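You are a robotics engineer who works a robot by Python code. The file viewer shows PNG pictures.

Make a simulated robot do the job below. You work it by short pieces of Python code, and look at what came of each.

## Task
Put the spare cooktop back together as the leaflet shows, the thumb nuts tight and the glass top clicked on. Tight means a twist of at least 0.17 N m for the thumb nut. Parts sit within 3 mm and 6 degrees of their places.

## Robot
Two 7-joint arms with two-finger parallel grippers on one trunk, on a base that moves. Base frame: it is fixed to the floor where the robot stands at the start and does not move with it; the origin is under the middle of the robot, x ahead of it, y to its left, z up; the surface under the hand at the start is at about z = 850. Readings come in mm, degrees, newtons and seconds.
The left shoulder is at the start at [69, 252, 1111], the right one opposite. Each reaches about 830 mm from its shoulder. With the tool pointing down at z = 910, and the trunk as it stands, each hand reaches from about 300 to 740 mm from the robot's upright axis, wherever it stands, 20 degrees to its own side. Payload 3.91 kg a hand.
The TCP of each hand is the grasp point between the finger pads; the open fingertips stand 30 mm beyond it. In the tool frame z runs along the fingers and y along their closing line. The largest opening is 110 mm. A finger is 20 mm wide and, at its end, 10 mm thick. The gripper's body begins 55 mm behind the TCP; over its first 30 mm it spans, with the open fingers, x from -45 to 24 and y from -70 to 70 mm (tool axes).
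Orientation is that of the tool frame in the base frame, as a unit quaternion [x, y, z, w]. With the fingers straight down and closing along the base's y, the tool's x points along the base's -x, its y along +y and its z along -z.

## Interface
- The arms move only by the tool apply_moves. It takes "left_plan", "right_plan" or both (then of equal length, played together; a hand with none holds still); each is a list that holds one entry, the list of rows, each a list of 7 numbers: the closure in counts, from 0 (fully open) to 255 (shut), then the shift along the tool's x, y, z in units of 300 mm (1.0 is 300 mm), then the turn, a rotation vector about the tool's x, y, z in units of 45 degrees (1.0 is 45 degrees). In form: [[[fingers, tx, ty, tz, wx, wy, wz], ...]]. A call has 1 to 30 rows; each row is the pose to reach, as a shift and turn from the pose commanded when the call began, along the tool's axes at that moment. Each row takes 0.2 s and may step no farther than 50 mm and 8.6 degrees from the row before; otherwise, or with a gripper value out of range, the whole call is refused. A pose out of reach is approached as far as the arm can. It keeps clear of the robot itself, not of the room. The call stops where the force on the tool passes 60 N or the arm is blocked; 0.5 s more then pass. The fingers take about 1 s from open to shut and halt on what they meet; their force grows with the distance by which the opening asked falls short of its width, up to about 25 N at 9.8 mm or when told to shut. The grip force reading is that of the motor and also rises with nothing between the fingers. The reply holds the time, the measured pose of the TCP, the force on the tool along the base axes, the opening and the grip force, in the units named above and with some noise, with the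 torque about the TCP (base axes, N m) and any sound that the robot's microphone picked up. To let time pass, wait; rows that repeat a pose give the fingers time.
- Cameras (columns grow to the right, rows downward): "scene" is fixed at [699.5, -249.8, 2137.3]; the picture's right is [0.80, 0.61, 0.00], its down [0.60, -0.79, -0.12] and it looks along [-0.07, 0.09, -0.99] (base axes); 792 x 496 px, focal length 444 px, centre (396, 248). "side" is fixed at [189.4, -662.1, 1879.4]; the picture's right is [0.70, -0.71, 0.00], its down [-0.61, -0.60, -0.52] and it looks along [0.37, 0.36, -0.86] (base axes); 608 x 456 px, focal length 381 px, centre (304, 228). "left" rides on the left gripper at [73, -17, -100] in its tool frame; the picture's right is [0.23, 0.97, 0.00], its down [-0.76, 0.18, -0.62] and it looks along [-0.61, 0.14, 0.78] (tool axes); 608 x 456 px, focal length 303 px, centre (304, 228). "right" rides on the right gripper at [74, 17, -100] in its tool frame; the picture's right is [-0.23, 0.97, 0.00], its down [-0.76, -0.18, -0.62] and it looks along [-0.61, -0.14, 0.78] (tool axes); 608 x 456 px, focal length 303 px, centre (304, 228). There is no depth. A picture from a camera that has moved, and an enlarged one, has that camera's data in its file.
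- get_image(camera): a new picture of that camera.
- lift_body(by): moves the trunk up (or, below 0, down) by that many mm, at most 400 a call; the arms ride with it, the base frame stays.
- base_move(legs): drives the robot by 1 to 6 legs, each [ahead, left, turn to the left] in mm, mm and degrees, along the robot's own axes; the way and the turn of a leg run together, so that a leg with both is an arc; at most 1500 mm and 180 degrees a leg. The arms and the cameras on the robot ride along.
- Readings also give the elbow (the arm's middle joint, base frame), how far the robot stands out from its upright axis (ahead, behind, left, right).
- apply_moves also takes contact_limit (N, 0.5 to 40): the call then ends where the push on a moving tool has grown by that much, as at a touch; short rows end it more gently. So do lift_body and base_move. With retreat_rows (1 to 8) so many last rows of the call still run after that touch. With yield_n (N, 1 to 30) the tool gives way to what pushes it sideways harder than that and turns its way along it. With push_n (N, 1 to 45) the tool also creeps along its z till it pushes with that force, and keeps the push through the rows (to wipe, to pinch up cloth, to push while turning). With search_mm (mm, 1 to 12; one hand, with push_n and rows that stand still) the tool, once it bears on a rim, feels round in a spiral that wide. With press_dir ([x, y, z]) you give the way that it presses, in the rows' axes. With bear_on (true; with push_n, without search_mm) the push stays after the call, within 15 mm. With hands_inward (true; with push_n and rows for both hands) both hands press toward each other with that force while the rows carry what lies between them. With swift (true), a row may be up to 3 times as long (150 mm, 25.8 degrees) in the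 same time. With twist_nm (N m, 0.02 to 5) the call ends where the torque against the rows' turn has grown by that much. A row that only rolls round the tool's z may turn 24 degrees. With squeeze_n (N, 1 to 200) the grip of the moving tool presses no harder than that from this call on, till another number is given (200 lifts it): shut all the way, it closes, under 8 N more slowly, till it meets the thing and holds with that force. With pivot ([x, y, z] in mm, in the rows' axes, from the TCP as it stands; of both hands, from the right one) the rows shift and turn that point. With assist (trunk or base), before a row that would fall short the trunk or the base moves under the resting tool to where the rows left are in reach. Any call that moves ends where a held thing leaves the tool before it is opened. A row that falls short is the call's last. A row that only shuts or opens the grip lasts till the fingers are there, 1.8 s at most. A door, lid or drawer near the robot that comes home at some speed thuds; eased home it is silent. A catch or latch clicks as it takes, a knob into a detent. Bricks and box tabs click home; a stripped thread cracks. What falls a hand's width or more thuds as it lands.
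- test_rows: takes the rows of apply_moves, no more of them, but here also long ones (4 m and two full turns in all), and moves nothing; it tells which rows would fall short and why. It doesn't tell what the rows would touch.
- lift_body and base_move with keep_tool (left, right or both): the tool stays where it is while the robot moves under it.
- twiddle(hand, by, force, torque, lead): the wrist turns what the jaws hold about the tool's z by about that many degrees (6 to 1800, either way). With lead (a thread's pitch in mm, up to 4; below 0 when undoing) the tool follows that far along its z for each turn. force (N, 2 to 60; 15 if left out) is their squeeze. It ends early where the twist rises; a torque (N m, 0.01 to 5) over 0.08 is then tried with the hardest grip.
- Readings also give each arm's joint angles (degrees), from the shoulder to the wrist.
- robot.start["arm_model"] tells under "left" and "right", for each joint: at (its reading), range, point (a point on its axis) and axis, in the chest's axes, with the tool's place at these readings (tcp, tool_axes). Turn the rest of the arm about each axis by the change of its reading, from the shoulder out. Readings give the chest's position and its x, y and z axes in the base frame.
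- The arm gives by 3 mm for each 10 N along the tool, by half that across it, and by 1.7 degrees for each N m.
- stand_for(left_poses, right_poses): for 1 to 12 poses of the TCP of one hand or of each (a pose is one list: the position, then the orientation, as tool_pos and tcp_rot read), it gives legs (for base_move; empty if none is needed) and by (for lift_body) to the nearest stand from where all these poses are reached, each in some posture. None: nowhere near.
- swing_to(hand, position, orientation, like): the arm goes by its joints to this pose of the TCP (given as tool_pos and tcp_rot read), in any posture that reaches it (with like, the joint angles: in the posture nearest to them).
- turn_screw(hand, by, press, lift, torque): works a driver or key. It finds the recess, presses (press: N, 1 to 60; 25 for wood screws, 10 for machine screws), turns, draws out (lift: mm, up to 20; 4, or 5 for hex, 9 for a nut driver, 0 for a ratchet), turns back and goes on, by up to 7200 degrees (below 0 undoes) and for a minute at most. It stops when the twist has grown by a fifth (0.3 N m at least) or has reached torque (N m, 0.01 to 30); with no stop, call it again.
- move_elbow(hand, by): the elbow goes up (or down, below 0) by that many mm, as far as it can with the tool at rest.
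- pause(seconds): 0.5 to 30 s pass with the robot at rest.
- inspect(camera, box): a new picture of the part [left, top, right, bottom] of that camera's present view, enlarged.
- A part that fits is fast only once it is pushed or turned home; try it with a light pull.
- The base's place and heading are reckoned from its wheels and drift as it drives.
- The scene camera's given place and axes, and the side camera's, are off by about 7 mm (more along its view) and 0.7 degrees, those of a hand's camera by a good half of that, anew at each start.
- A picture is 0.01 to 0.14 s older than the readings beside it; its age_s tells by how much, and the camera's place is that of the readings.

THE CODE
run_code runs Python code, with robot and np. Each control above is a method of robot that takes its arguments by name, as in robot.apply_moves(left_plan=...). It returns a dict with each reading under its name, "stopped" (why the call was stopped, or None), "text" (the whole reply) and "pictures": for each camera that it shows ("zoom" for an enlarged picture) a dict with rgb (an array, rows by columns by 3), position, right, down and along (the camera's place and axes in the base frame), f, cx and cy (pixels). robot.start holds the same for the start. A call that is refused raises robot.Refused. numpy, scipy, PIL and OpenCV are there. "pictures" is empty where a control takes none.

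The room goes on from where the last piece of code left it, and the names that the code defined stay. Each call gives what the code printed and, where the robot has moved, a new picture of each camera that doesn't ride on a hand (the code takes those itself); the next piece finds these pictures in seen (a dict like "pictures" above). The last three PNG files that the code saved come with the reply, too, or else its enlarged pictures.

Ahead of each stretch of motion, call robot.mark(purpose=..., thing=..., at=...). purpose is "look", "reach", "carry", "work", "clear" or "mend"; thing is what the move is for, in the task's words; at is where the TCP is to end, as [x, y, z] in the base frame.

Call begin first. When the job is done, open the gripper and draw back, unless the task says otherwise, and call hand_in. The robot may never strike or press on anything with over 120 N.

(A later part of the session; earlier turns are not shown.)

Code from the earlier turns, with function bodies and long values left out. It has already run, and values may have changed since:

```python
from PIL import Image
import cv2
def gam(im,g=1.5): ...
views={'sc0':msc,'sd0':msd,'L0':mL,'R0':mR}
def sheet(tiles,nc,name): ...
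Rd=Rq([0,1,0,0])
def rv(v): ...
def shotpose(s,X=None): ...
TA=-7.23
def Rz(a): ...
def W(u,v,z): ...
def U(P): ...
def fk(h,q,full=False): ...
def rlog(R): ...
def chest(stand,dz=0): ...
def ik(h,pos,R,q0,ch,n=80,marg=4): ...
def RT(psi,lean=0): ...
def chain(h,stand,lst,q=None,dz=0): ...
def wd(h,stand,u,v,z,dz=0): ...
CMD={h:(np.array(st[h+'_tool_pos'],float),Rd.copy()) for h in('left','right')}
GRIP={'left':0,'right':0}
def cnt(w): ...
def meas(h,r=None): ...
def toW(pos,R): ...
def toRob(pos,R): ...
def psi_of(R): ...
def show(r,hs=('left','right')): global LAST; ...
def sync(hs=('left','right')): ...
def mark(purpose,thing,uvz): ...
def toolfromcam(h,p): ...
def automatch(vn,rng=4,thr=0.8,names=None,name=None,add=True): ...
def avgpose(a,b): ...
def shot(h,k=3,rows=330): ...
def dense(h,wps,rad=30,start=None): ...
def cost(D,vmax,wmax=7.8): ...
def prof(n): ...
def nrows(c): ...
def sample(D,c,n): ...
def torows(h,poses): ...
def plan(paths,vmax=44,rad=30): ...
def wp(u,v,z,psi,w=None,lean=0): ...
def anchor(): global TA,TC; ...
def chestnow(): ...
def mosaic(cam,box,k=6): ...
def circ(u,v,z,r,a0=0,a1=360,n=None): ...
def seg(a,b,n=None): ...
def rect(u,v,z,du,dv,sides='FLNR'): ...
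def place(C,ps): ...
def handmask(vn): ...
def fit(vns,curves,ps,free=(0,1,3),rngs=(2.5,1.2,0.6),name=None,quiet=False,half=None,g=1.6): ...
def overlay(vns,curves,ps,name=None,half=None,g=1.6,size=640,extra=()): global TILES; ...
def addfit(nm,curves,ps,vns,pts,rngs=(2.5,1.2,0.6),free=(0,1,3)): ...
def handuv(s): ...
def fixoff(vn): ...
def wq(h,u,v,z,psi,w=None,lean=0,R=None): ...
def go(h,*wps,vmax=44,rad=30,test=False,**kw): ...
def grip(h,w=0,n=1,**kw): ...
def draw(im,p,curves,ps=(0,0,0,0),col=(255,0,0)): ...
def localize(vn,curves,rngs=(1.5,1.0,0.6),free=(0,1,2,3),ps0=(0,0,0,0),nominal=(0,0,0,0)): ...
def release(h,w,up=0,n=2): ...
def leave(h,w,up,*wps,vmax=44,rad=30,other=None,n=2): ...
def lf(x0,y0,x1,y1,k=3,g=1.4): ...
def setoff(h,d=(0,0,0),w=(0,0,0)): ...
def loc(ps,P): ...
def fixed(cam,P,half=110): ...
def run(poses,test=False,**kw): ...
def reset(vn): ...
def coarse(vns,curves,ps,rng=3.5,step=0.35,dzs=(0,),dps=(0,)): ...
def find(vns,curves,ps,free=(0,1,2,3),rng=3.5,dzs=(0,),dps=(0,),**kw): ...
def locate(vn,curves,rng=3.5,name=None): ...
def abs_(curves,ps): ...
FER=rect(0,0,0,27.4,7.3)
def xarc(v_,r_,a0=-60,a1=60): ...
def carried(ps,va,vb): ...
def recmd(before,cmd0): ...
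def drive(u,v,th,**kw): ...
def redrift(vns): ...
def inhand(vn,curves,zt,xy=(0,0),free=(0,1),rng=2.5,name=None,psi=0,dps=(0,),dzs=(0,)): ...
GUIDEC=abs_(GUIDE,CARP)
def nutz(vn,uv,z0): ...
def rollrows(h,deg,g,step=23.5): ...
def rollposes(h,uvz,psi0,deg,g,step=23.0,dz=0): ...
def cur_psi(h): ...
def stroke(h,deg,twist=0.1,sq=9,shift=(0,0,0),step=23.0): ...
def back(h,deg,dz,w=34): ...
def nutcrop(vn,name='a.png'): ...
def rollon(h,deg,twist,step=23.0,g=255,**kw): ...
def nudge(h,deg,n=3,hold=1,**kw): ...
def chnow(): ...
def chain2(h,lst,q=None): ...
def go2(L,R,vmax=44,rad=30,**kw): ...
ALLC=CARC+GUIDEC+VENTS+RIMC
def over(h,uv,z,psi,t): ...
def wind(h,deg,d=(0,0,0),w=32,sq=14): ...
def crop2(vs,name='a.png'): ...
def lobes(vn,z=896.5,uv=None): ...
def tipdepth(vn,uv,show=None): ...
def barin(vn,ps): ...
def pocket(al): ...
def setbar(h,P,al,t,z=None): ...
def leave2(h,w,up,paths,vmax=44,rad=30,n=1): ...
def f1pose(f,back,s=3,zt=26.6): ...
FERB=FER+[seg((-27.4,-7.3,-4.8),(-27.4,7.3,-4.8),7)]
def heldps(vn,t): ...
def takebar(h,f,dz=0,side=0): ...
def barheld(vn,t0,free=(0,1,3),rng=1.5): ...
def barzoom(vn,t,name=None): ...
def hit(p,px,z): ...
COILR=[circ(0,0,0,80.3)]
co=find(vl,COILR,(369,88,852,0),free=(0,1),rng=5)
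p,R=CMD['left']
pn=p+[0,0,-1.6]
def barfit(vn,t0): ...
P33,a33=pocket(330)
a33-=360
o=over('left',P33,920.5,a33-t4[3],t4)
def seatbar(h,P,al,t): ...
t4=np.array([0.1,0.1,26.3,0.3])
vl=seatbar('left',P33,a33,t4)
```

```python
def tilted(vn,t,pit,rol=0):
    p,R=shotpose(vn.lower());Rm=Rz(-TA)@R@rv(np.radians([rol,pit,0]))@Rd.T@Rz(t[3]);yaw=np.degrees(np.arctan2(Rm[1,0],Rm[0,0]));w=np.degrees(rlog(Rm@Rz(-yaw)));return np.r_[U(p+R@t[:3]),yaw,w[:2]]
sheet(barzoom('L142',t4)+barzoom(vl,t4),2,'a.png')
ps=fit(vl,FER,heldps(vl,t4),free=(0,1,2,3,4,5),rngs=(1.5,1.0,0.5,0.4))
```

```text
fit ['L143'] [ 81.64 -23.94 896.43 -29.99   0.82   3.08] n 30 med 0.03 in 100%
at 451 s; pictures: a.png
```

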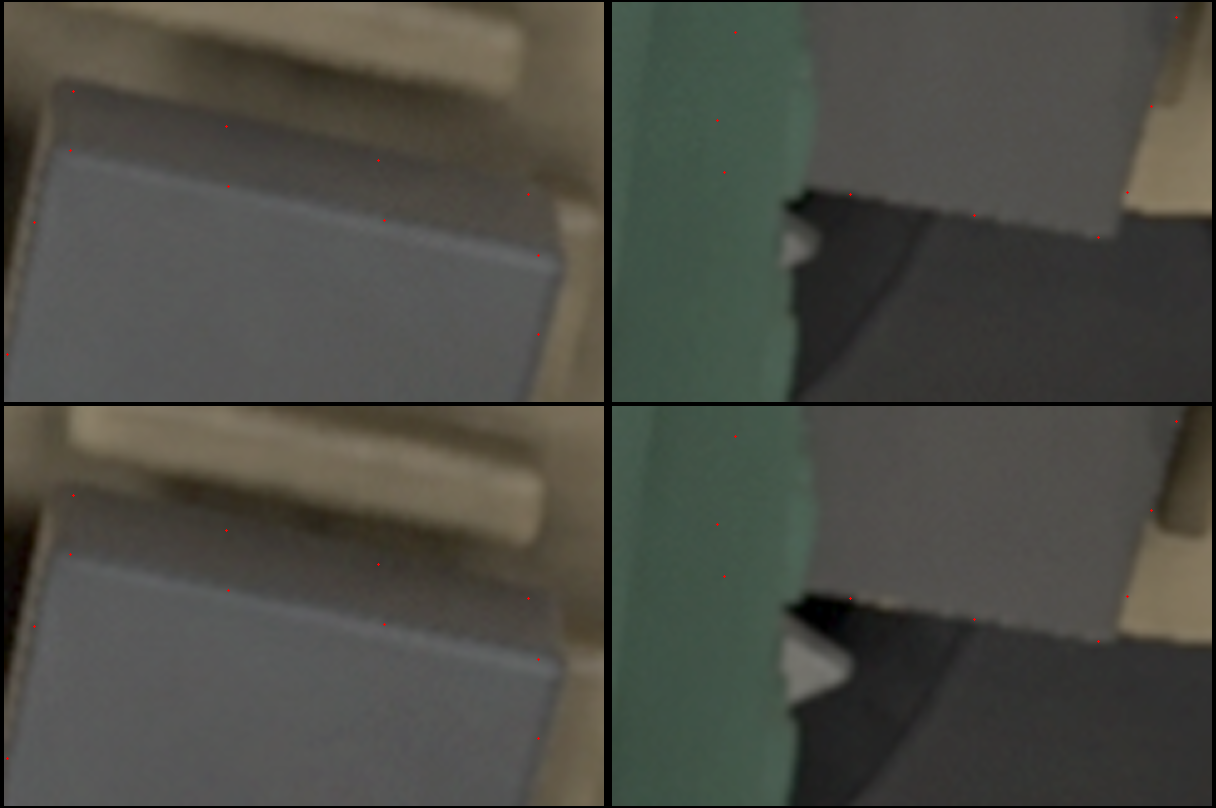

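```python
p,R=CMD['left'];d=Rz(TA)@np.array([-0.1,-0.25,0])
r=run({'left':[(p+d+[0,0,-z],R,255) for z in (1.2,2.8,4.2,5.2)]},contact_limit=3)
vl=shot('left');locate(vl,ALLC,3);print(heldps(vl,t4).round(2));overlay([vl],FER,np.r_[P33,887.3,a33],'a.png',size=500,half=42,g=1.2)
```

```text
t 451.7 stopped: stopped in row 2 (left hand): the force on the tool changed by as much as was asked; the commanded pose now lies on the row's line, as far along as the tool got ["left joints allow a turn about the tool's z of: [50.0, -290.0]", "stopped in row 2 (left hand): the force on the tool changed by as much as was asked; the commanded pose now lies on the row's line, as far along as the tool got"]
 l uvz [ 85.3 -25.6 917.4] psi -31.1 tilt [ 0.4 -0.3] m-c [ 0.3 -0.8  5.9] [-0.2 -0.4 -0.3] w 14.1 gf 13.6 F [-1.1, -0.6, -1.2] T [0.0, -0.03, 0.01] q [118, 72, -92, 134, -92, 88, -119]
fit ['L144'] [ 2.48  0.09  0.13 -0.23  0.    0.  ] n 328 med 0.14 in 93%
hand left (array([ 83.15, -25.52, 917.47]), np.float64(-30.85), array([ 0.33, -0.24])) off [-1.87 -0.95  0.78] [-0.09 -0.31 -0.03]
[ 83.27 -25.49 891.17 -30.55  -0.24  -0.33]
at 452 s; pictures: scene, side, a.png
```

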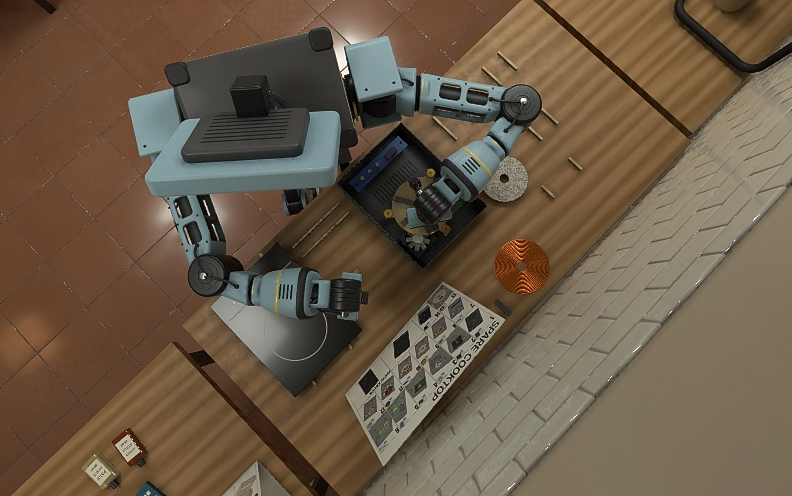

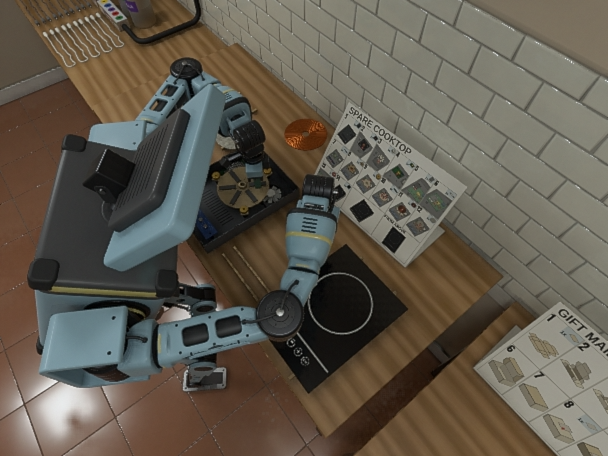

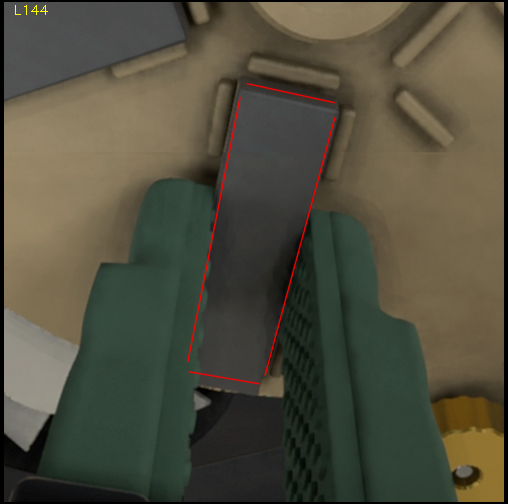

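```python
p,R=CMD['left'];d=Rz(TA)@np.array([0.45,0.4,0]);R=Rz(0.3)@R
r=run({'left':[(p+d+[0,0,-z],R,255) for z in (0.2,1.6,3.2,4.4)]},contact_limit=8)
vl=shot('left');locate(vl,ALLC,3);print(heldps(vl,t4).round(2));overlay([vl],FER,np.r_[P33,887.3,a33],'a.png',size=500,half=42,g=1.2)
```

```text
t 453.2 stopped: stopped in row 4 (left hand): the force on the tool changed by as much as was asked; the commanded pose now lies on the row's line, as far along as the tool got ["left joints allow a turn about the tool's z of: [50.0, -290.0]", "stopped in row 4 (left hand): the force on the tool changed by as much as was asked; the commanded pose now lies on the row's line, as far along as the tool got"]
 l uvz [ 85.7 -24.7 917.8] psi -31.1 tilt [ 0.4 -0.3] m-c [ 0.1 -0.5  5.5] [-0.2 -0.4 -0.6] w 14.1 gf 13.2 F [0.4, 1.0, 0.6] T [0.02, -0.04, -0.04] q [118, 72, -92, 134, -92, 88, -119]
fit ['L145'] [ 1.33  0.72  0.41 -0.4   0.    0.  ] n 299 med 0.10 in 94%
hand left (array([ 84.34, -25.95, 917.36]), np.float64(-30.69), array([ 0.34, -0.25])) off [-0.72 -1.42  0.68] [-0.1  -0.31  0.1 ]
[ 84.46 -25.93 891.06 -30.39  -0.25  -0.34]
at 453 s; pictures: scene, side, a.png
```

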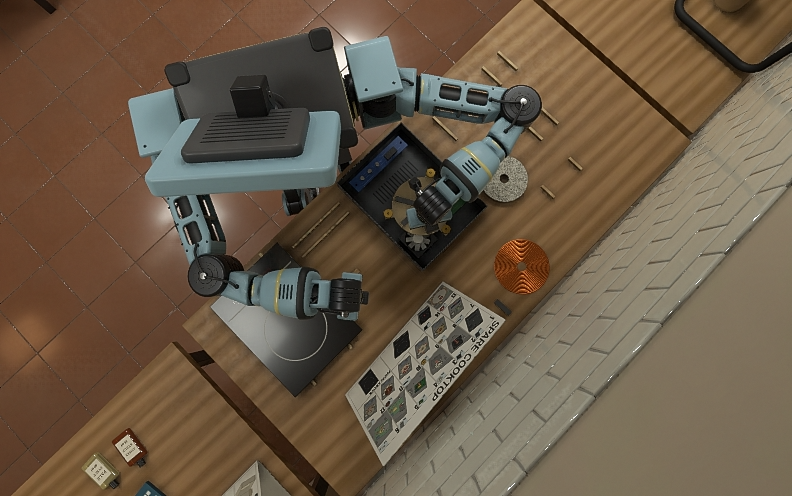

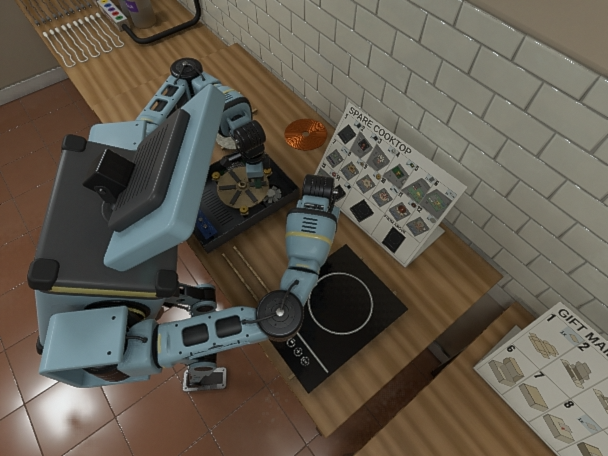

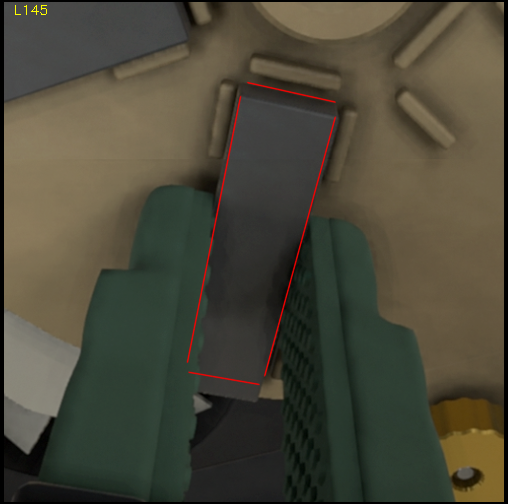

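```python
mark('carry','ferrite bar',(*P33,913.6))
def slidein(h,d,n=5,hold=3,push=2):
    p,R=CMD[h];d=Rz(TA)@np.r_[d,0]
    return run({h:[(p+d*(i+1)/n,R,GRIP[h]) for i in range(n)]+[(p+d,R,GRIP[h])]*hold},push_n=push)
r=slidein('left',(-0.7,1.2))
vl=shot('left');locate(vl,ALLC,3);print(heldps(vl,t4).round(2));overlay([vl],FER,np.r_[P33,887.3,a33],'a.png',size=500,half=42,g=1.2)
```

```text
t 455.1 stopped: None ["left joints allow a turn about the tool's z of: [50.0, -290.0]"]
 l uvz [ 84.8 -25.3 916.5] psi -31.1 tilt [ 0.4 -0.4] m-c [ 0.1 -2.  -0.2] [-0.3 -0.3 -0.3] w 14.1 gf 13.9 F [1.0, -0.5, 3.6] T [-0.04, -0.07, 0.02] q [118, 72, -92, 135, -92, 88, -119]
fit ['L146'] [ 1.7  -0.61 -0.45 -0.33  0.    0.  ] n 320 med 0.09 in 95%
hand left (array([ 83.32, -25.12, 917.34]), np.float64(-30.77), array([ 0.31, -0.42])) off [-1.44  0.17  0.84] [-0.28 -0.29  0.02]
[ 83.42 -25.18 891.04 -30.47  -0.42  -0.31]
at 455 s; pictures: scene, side, a.png
```

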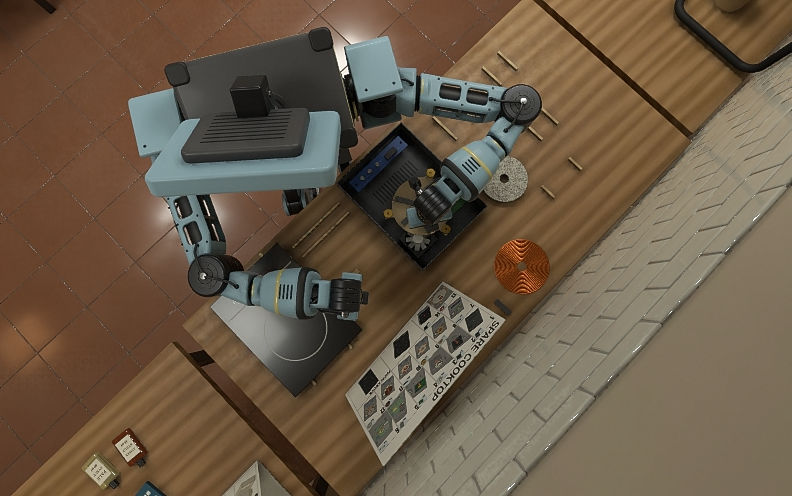

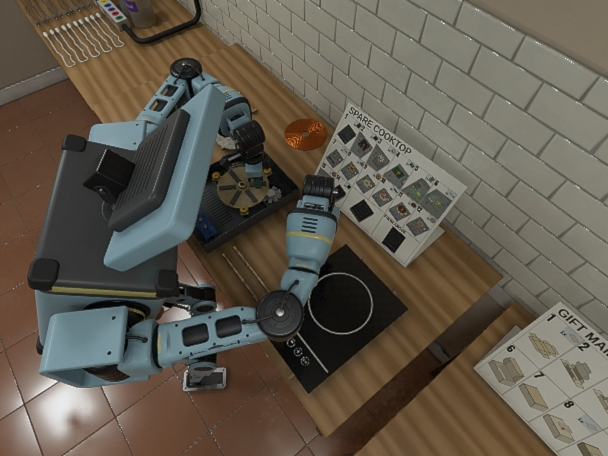

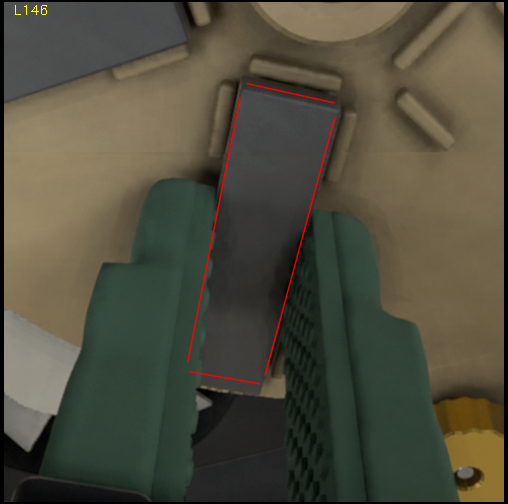

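```python
T=[]
for v in ('L109','L121','L143','L146'):
    im=cv2.resize(gam(views[v]['rgb'][310:720,800:1020],1.6),None,fx=2.1,fy=2.1,interpolation=cv2.INTER_CUBIC).copy();cv2.putText(im,v,(5,15),0,0.5,(255,255,0),1);T.append(im)
sheet(T,4,'a.png')
for v in ('L143','L144','L145','L146'):
    print(v);fit(v,GUIDEC,(0,0,0,0),free=(0,1,2,3),rngs=(0.6,0.45))
```

```text
L143
fit ['L143'] [-0.03  0.26  0.37 -0.02  0.    0.  ] n 185 med 0.13 in 90%
L144
fit ['L144'] [ 0.01 -0.15  0.16  0.13  0.    0.  ] n 178 med 0.14 in 92%
L145
fit ['L145'] [ 0.04  0.1  -0.02 -0.01  0.    0.  ] n 170 med 0.15 in 89%
L146
fit ['L146'] [ 0.05  0.08 -0.   -0.01  0.    0.  ] n 184 med 0.15 in 89%
at 455 s; pictures: a.png
```

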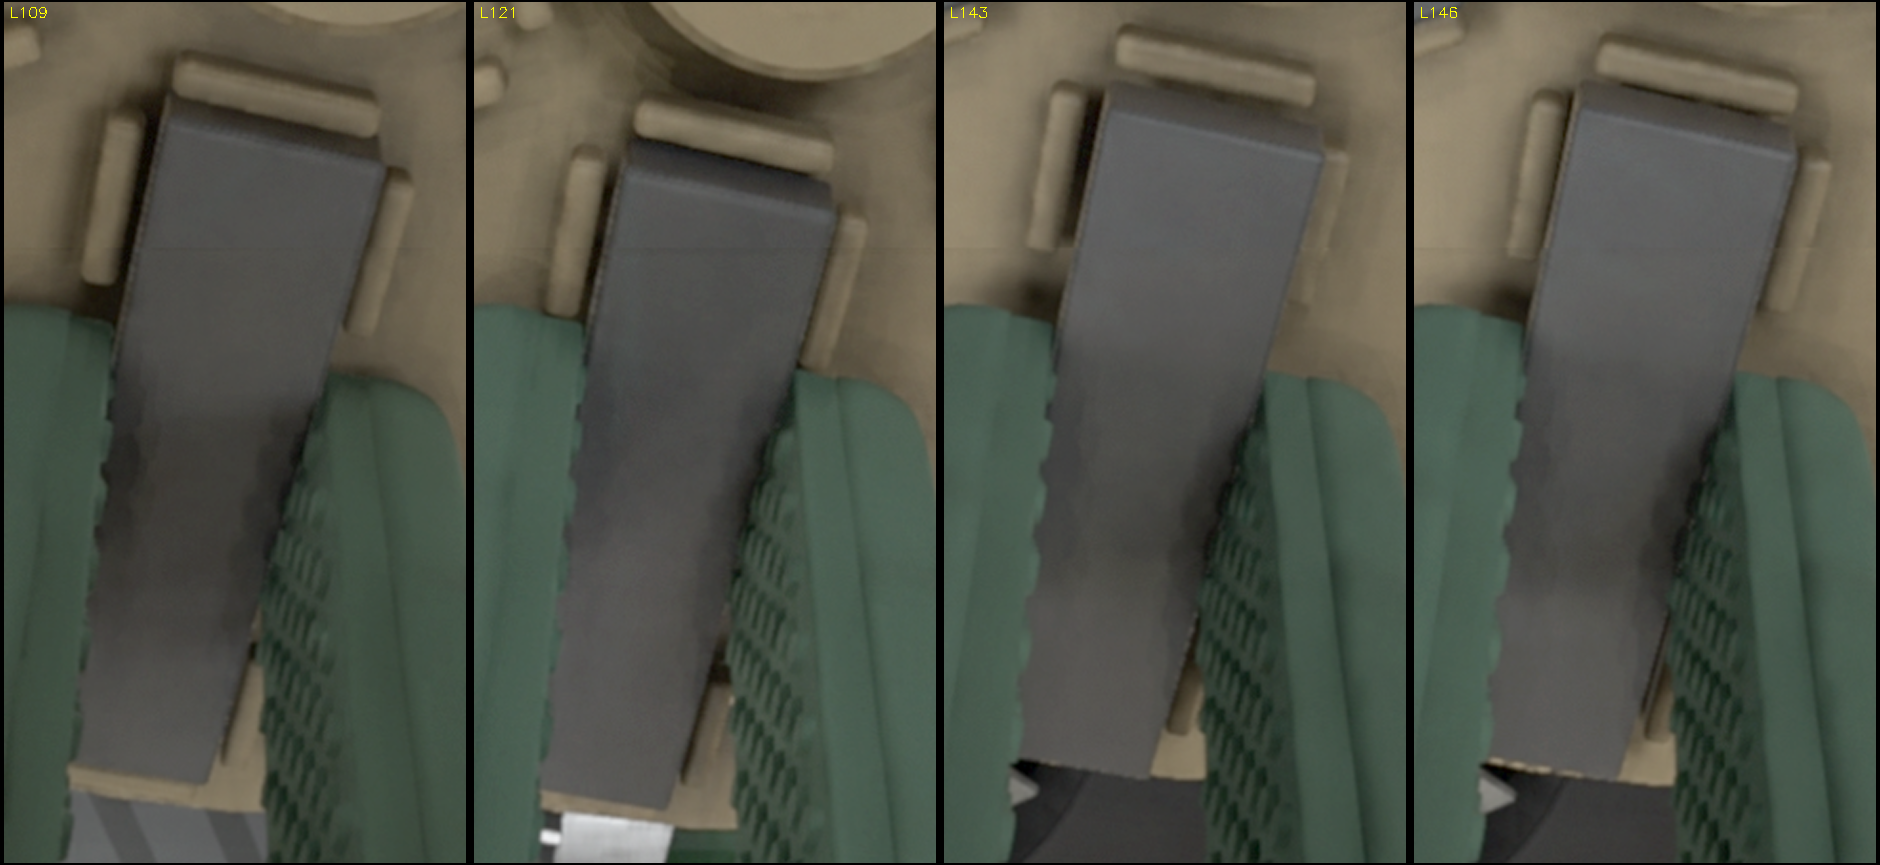

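```python
r=slidein('left',(0.85,1.15),n=5,hold=3,push=1.5)
vl=shot('left');locate(vl,ALLC,3);print(heldps(vl,t4).round(2));overlay([vl],FER,np.r_[P33,887.3,a33],'a.png',size=500,half=42,g=1.2)
```

```text
t 457.1 stopped: None ["left joints allow a turn about the tool's z of: [50.0, -290.0]"]
 l uvz [ 85.9 -24.1 915.2] psi -30.8 tilt [ 0.3 -0.2] m-c [ 0.3 -0.  -1.3] [-0.1 -0.3 -0. ] w 14.1 gf 13.5 F [-0.5, -0.7, 0.3] T [-0.04, 0.01, 0.02] q [117, 73, -92, 134, -92, 88, -119]
fit ['L147'] [ 1.78  0.83  0.21 -0.43  0.    0.  ] n 334 med 0.12 in 94%
hand left (array([ 84.31, -24.52, 914.36]), np.float64(-30.48), array([ 0.26, -0.18])) off [-1.59 -0.4  -0.84] [-0.04 -0.24  0.31]
[ 84.4  -24.47 888.06 -30.18  -0.18  -0.26]
at 457 s; pictures: scene, side, a.png
```

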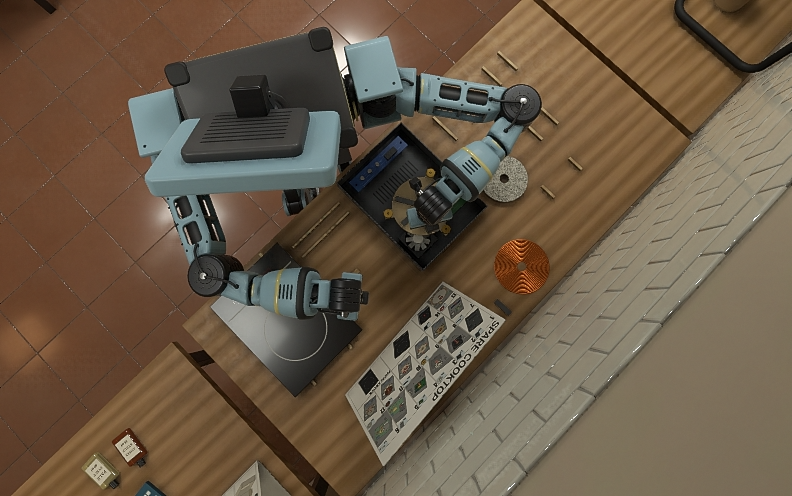

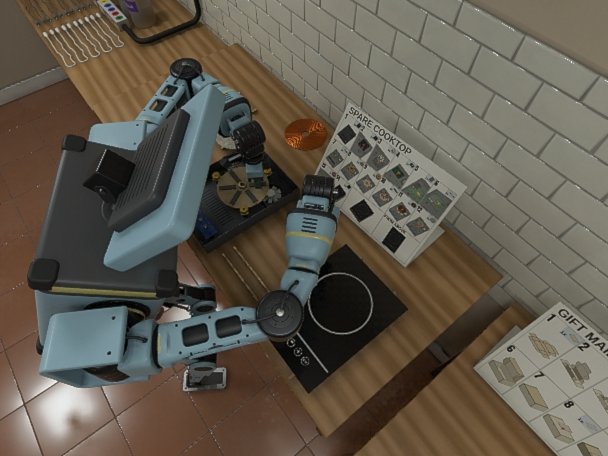

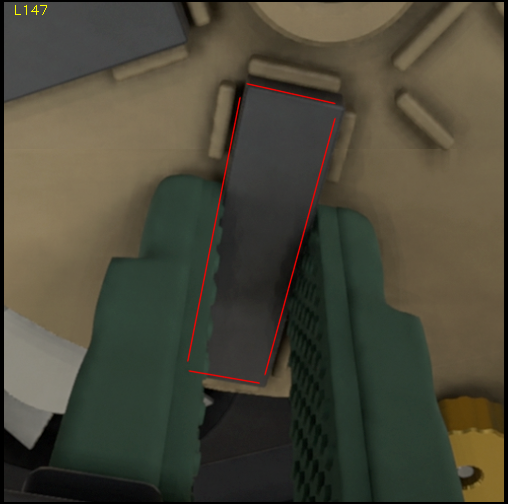

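```python
mark('reach','ferrite bar',(410,-20,912))
setoff('left',(0.8,0.3,0.3))
r=leave2('left',23,0.3,{'left':[wq('left',90,-22,962,-29,23),wq('left',370,0,962,0,44),wq('left',410,-18,935,2,47),wq('left',410,-20,912,2,47)]})
vl=shot('left');fixoff(vl)
f5=find(vl,FER,(410.5,-37.5,854.8,1.5),free=(0,1,3),rng=5,dps=(-3,-1.5,0,1.5,3))
co=find(vl,COILR,co,free=(0,1),rng=4)
im=draw(gam(views[vl]['rgb'],1.3).copy(),views[vl],FER,f5);draw(im,views[vl],COILR,co)
Image.fromarray(im).save('a.png')
```

```text
t 460.9 stopped: None ["left joints allow a turn about the tool's z of: [20.0, -310.0]"]
 l uvz [406.3 -19.  911.3] psi 1.9 tilt [ 0.1 -0.3] m-c [-2.7  1.7 -0.4] [-0.3 -0.1 -0.1] w 52.4 gf 0.0 F [0.3, -0.3, -0.1] T [-0.01, -0.01, 0.0] q [117, 42, -89, 44, -90, 89, -146]
hand left (array([406.61, -19.7 , 910.83]), np.float64(1.88), array([ 0.14, -0.33])) off [-2.59  0.6  -0.87] [-0.33 -0.14 -0.12]
fit ['L148'] [410.67 -36.99 854.8    2.96   0.     0.  ] n 66 med 0.10 in 92%
fit ['L148'] [368.3   87.43 852.     0.     0.     0.  ] n 97 med 0.08 in 100%
at 461 s; pictures: scene, side, a.png
```

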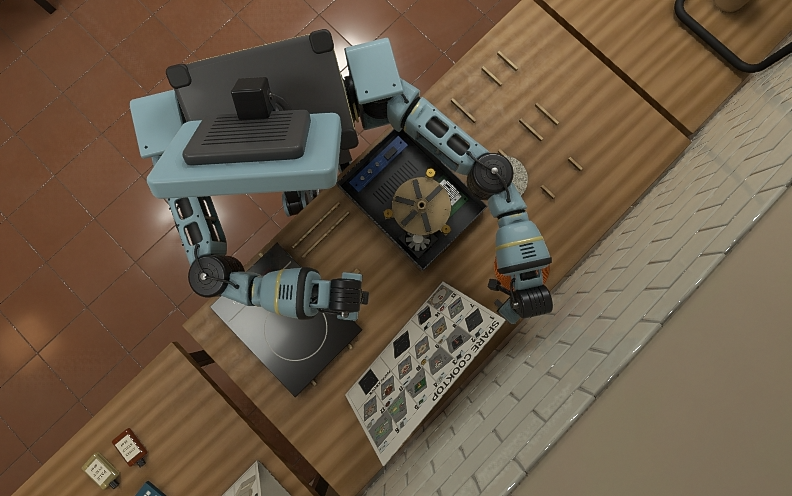

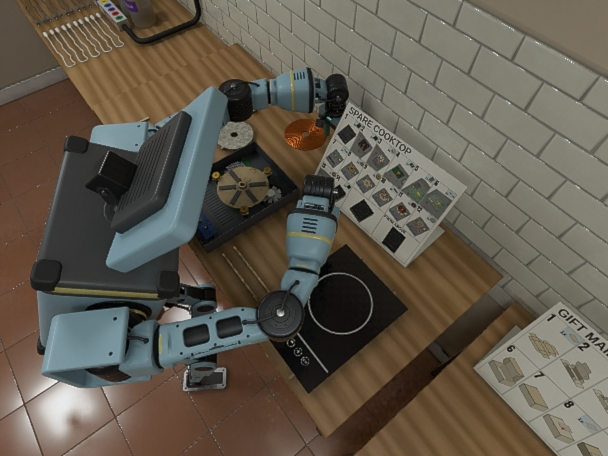

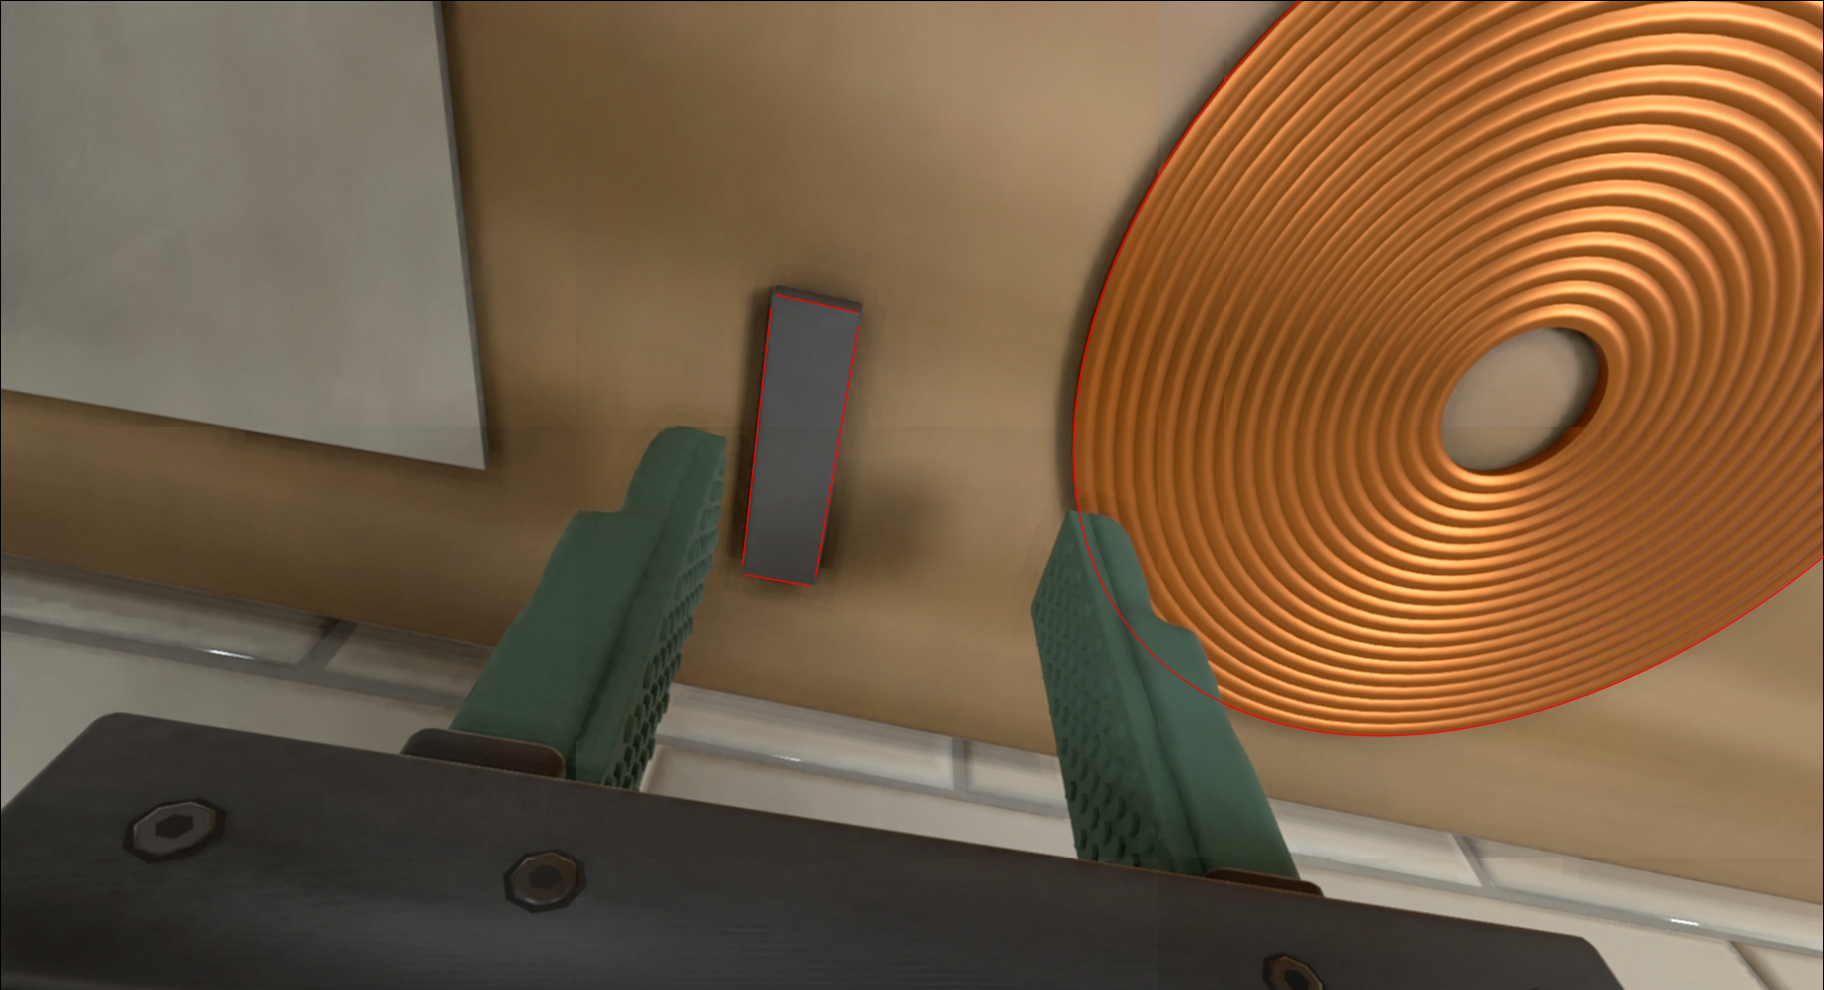

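```python
mark('reach','ferrite bar',(410.2,-27.5,881))
p,R,g=wq('left',410.2,-27.5,895,3,44);p2,R2,_=wq('left',410.2,-27.5,881.2,3,44)
P=plan({'left':[(p,R,g),(p2,R2,g)]},vmax=15,rad=5);P={'left':[(a,b,g) for a,b,_ in P['left']]}
r=run(P,contact_limit=5)
vl=shot('left');fixoff(vl)
f5=find(vl,FER,f5,free=(0,1,3),rng=3);g=fit(vl,FER,f5,free=(0,1,2,3),rngs=(0.5,0.4));p,R=shotpose(vl.lower());print(((W(*f5[:3])-p)@R).round(2),((W(*g[:3])-p)@R).round(2))
Image.fromarray(draw(gam(views[vl]['rgb'],1.3).copy(),views[vl],FER,f5)).resize((1216,660)).save('a.png')
```

```text
t 462.5 stopped: None ["left joints allow a turn about the tool's z of: [20.0, -320.0]"]
 l uvz [412.3 -26.7 882.4] psi 2.8 tilt [-0.2 -0.1] m-c [-0.3  1.5  0.3] [-0.4  0.1 -0.3] w 44.6 gf 0.1 F [-0.1, -0.3, 0.1] T [0.05, 0.03, 0.03] q [115, 38, -89, 39, -90, 86, -147]
hand left (array([412.83, -27.32, 882.02]), np.float64(2.79), array([-0.23, -0.15])) off [ 0.04  0.78 -0.05] [-0.47  0.1  -0.33]
fit ['L149'] [411.3  -36.69 854.8    2.98   0.     0.  ] n 67 med 0.11 in 93%
fit ['L149'] [410.52 -36.72 857.37   3.14   0.     0.  ] n 67 med 0.06 in 94%
[ 1.87 -9.22 27.25] [ 2.66 -9.22 24.68]
at 463 s; pictures: scene, side, a.png
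```

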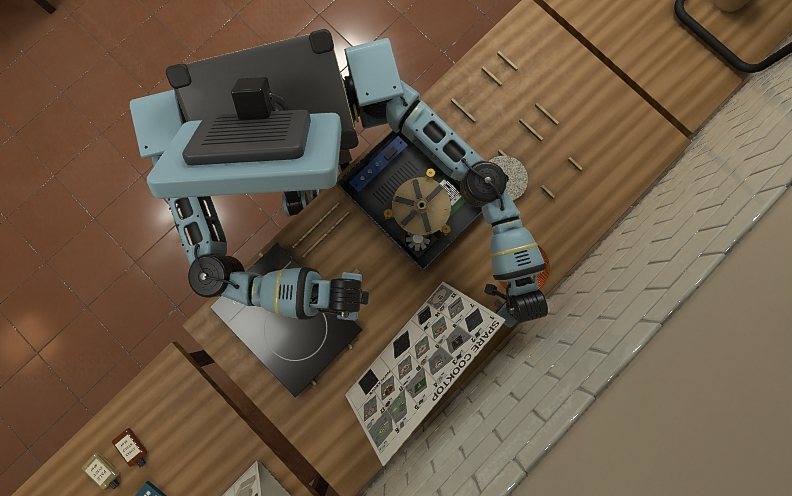

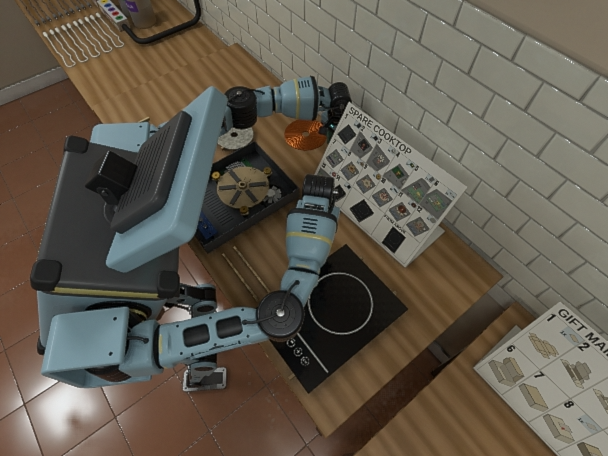

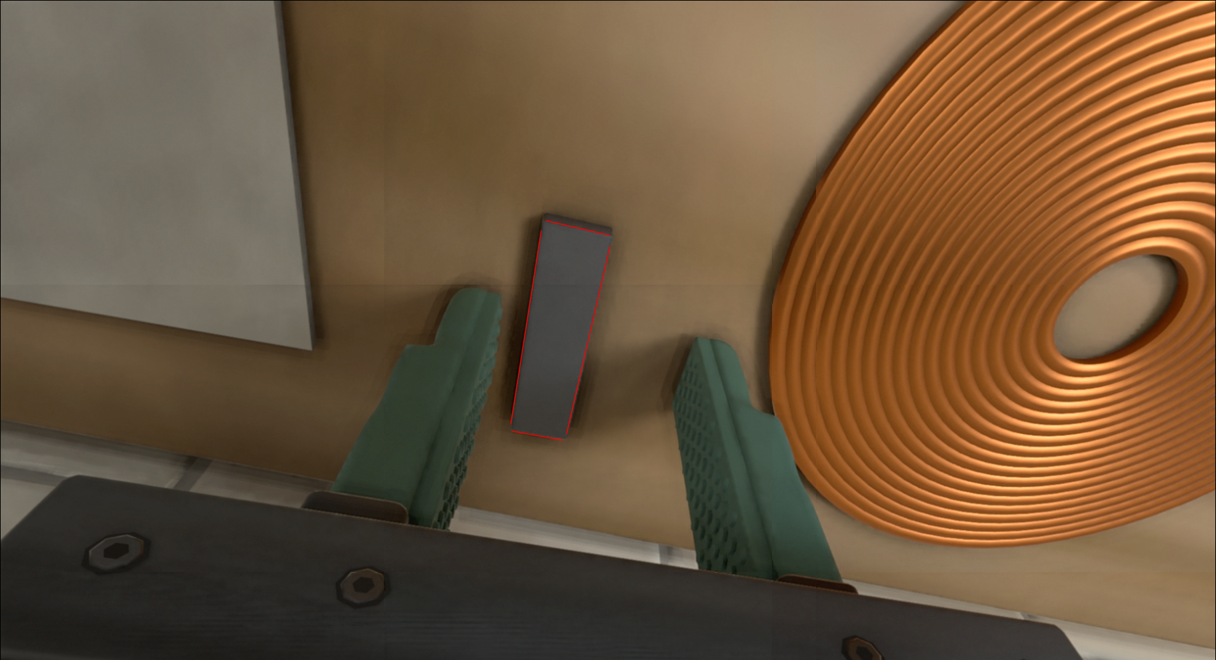

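```python
t=barfit(vl,(1.8,-9.2,27.2,0.2));p,R=CMD['left'];pn=p+R@np.array([1.0,0,np.clip(t[2]-26.2,0.5,1.5)])
r=run({'left':[(pn,R,cnt(w)) for w in (36,22)]+[(pn,R,255)]},squeeze_n=15)
vl=shot('left');fixoff(vl);t5=barfit(vl,(0.5,0,26.3,0));sheet(barzoom(vl,t5),2,'a.png')
```

```text
in tool [ 2.72 -9.18 24.66  0.41]
t 464.0 stopped: None ["left joints allow a turn about the tool's z of: [20.0, -320.0]"]
 l uvz [411.1 -27.6 881. ] psi 3.0 tilt [-0.1 -0.1] m-c [-0.6  0.6 -0.6] [-0.5  0.  -0.1] w 14.5 gf 12.1 F [-0.1, -0.5, 0.4] T [-0.01, -0.02, -0.03] q [114, 39, -89, 40, -90, 86, -146]
hand left (array([411.38, -28.82, 880.89]), np.float64(3.01), array([-0.07, -0.17])) off [-0.41 -0.67 -0.68] [-0.49 -0.07 -0.11]
in tool [ 0.31  0.16 26.72 -0.13]
at 464 s; pictures: scene, side, a.png
```

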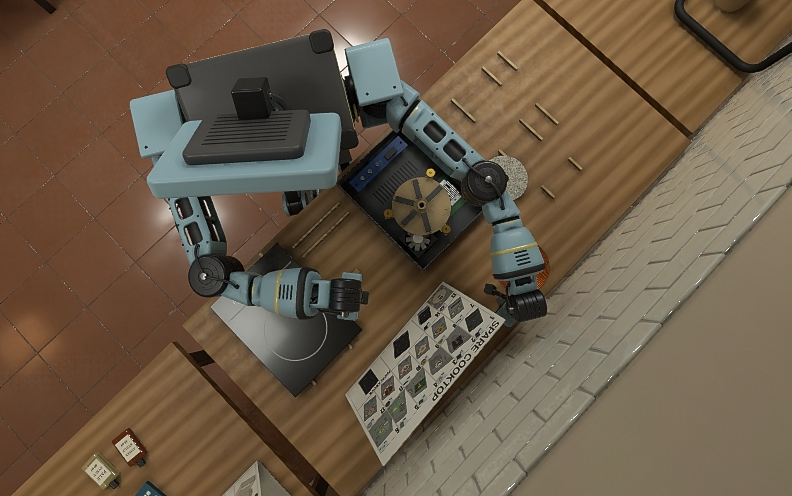

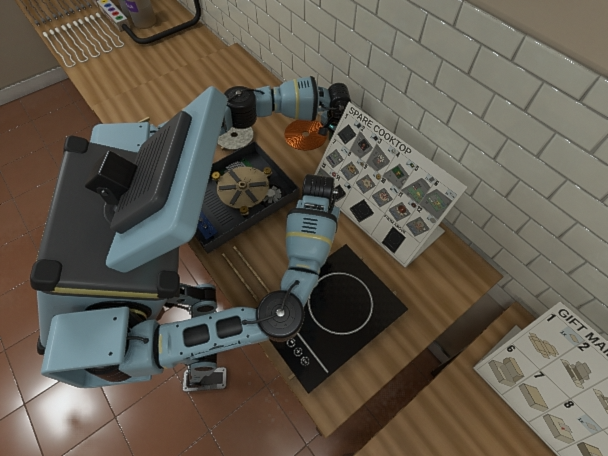

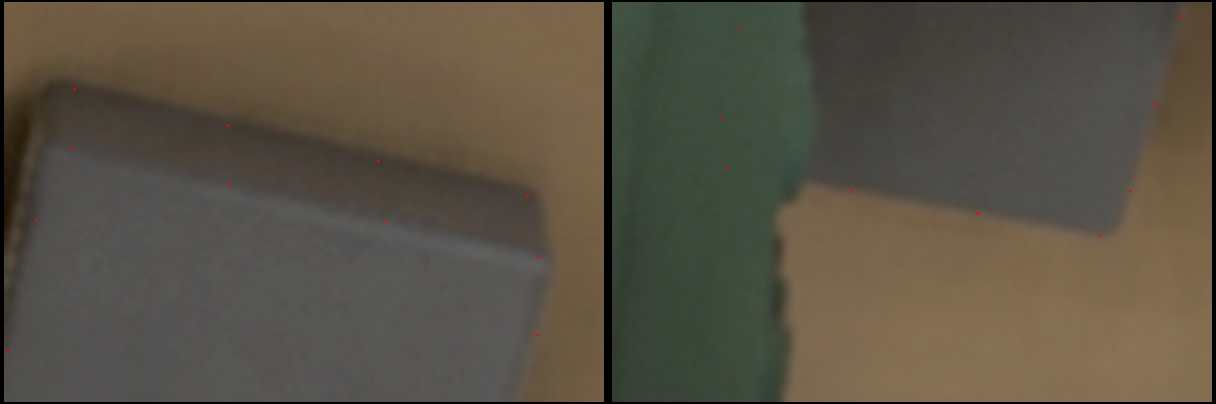

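```python
t5=np.array([0.35,-0.1,26.6,0.0]);P3,a3=pocket(30)
mark('carry','ferrite bar',(*P3,920))
o=over('left',P3,920.0,a3-t5[3],t5);setoff('left',(-1.2,-0.5,1.0),(0,0,0.3))
r=go('left',(408,-18,925,3),(380,5,962,6),(o[0]+25,o[1],962,28),(o[0],o[1],945,o[3]),o)
vl=shot('left');locate(vl,ALLC,4,'b.png');Image.open('b.png').resize((1216,660)).save('b.png')
print(heldps(vl,t5).round(2),P3,a3);sheet(barzoom(vl,t5),2,'a.png')
```

```text
t 466.8 stopped: None ["left joints allow a turn about the tool's z of: [100.0, -230.0]"]
 l uvz [ 85.6  26.  917.6] psi 29.8 tilt [0.1 0. ] m-c [ 0.2  0.2 -1.4] [ 0.  -0.1  0.3] w 14.1 gf 14.0 F [1.7, 0.9, -0.4] T [0.03, 0.03, -0.01] q [115, 83, -87, 137, -91, 90, -66]
fit ['L151'] [ 2.35 -0.39 -0.35  0.14  0.    0.  ] n 345 med 0.11 in 94%
hand left (array([ 83.4 ,  26.17, 918.66]), np.float64(29.69), array([0.09, 0.1 ])) off [-2.05  0.39 -0.34] [ 0.1  -0.09  0.12]
[ 83.19  25.96 892.06  29.69   0.1   -0.09] [83.99852543 25.02635206] 29.871616275469727
at 467 s; pictures: scene, side, b.png, a.png
```

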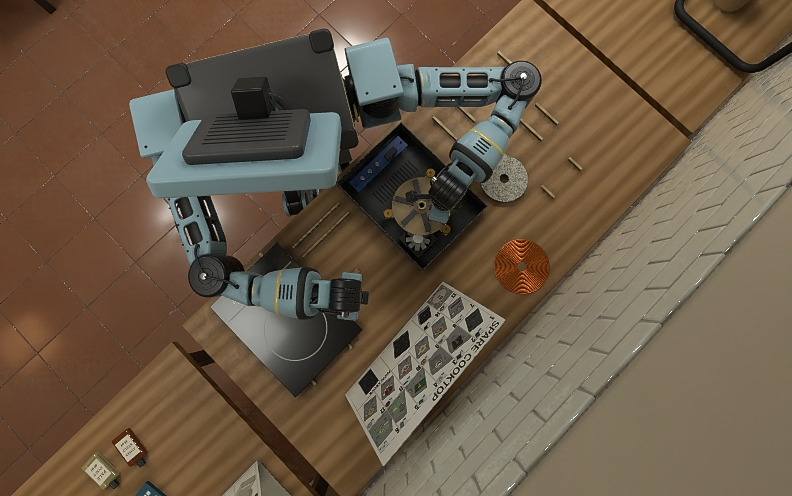

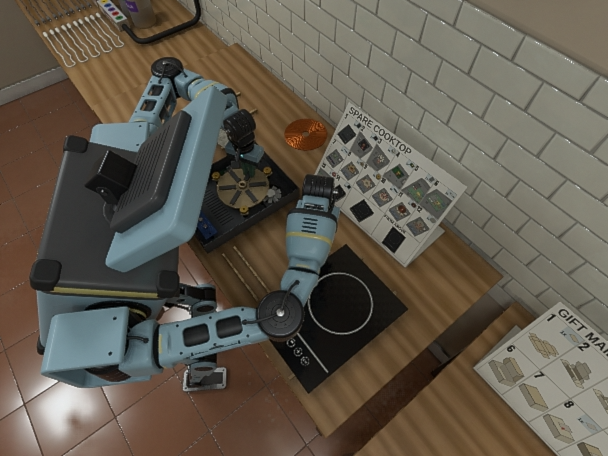

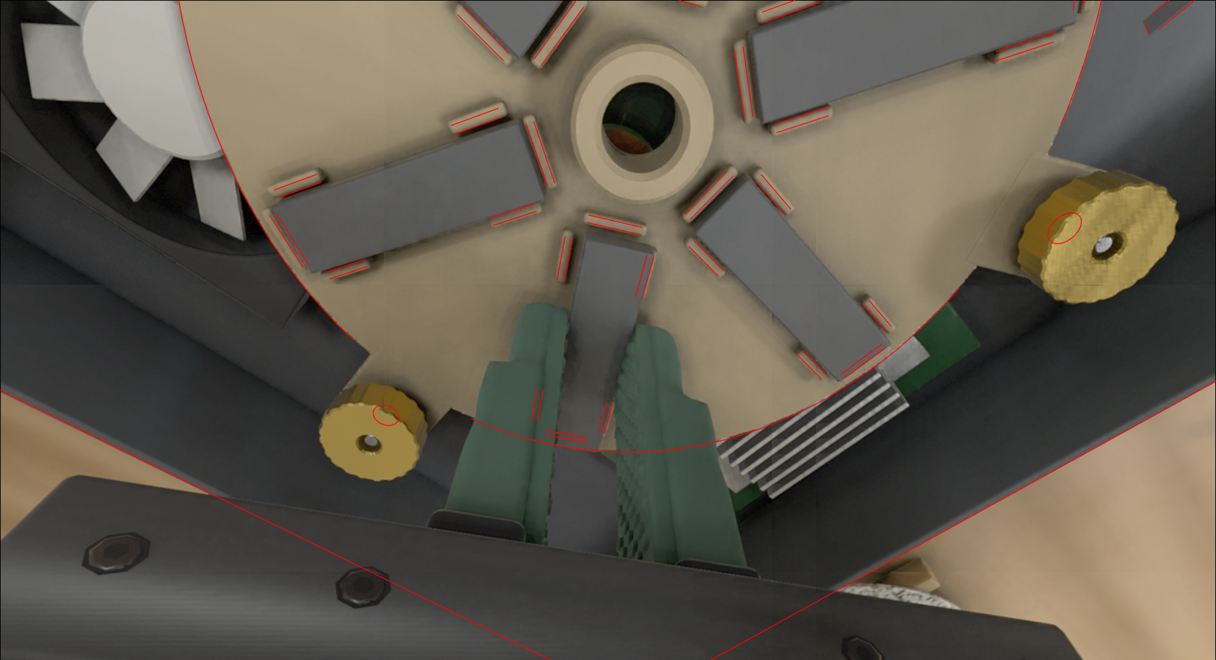

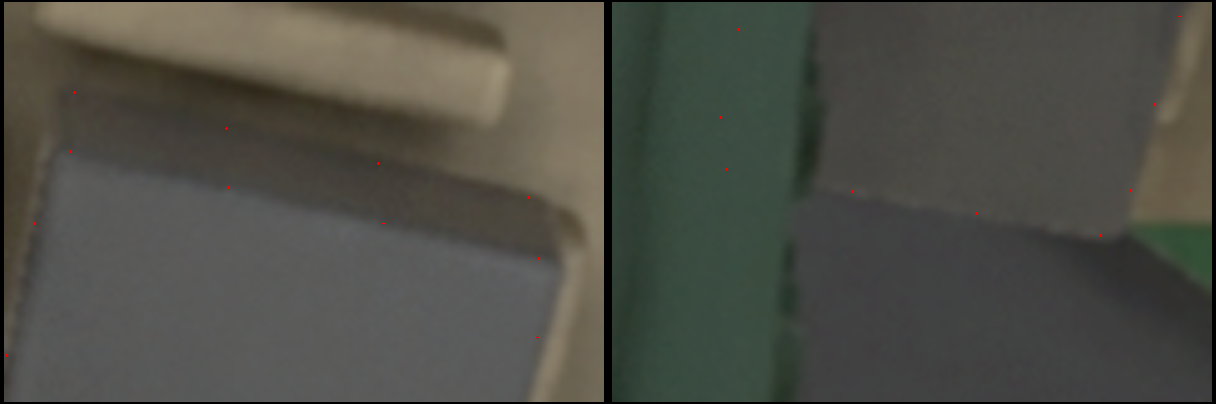

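```python
mark('carry','ferrite bar',(*P3,914))
r=slidein('left',(0.9,-1.05),n=4,hold=4,push=1.5)
vl=shot('left');locate(vl,ALLC,3);print(heldps(vl,t5).round(2));overlay([vl],FER,np.r_[P3,887.3,a3],'a.png',size=500,half=42,g=1.2)
```

```text
t 468.7 stopped: None ["left joints allow a turn about the tool's z of: [100.0, -230.0]"]
 l uvz [ 84.3  25.8 915.7] psi 29.7 tilt [0.1 0.1] m-c [-1.9  1.3 -3.3] [ 0.1 -0.1  0.2] w 14.1 gf 13.6 F [0.3, -0.1, -1.0] T [0.01, 0.0, -0.01] q [115, 83, -87, 137, -92, 90, -66]
fit ['L152'] [ 0.04  0.45 -0.76  0.06  0.    0.  ] n 364 med 0.12 in 95%
hand left (array([ 84.42,  24.68, 916.57]), np.float64(29.63), array([0.1 , 0.13])) off [ 0.13 -1.08  0.87] [ 0.13 -0.1   0.06]
[ 84.21  24.48 889.97  29.63   0.13  -0.1 ]
at 469 s; pictures: scene, side, a.png
```

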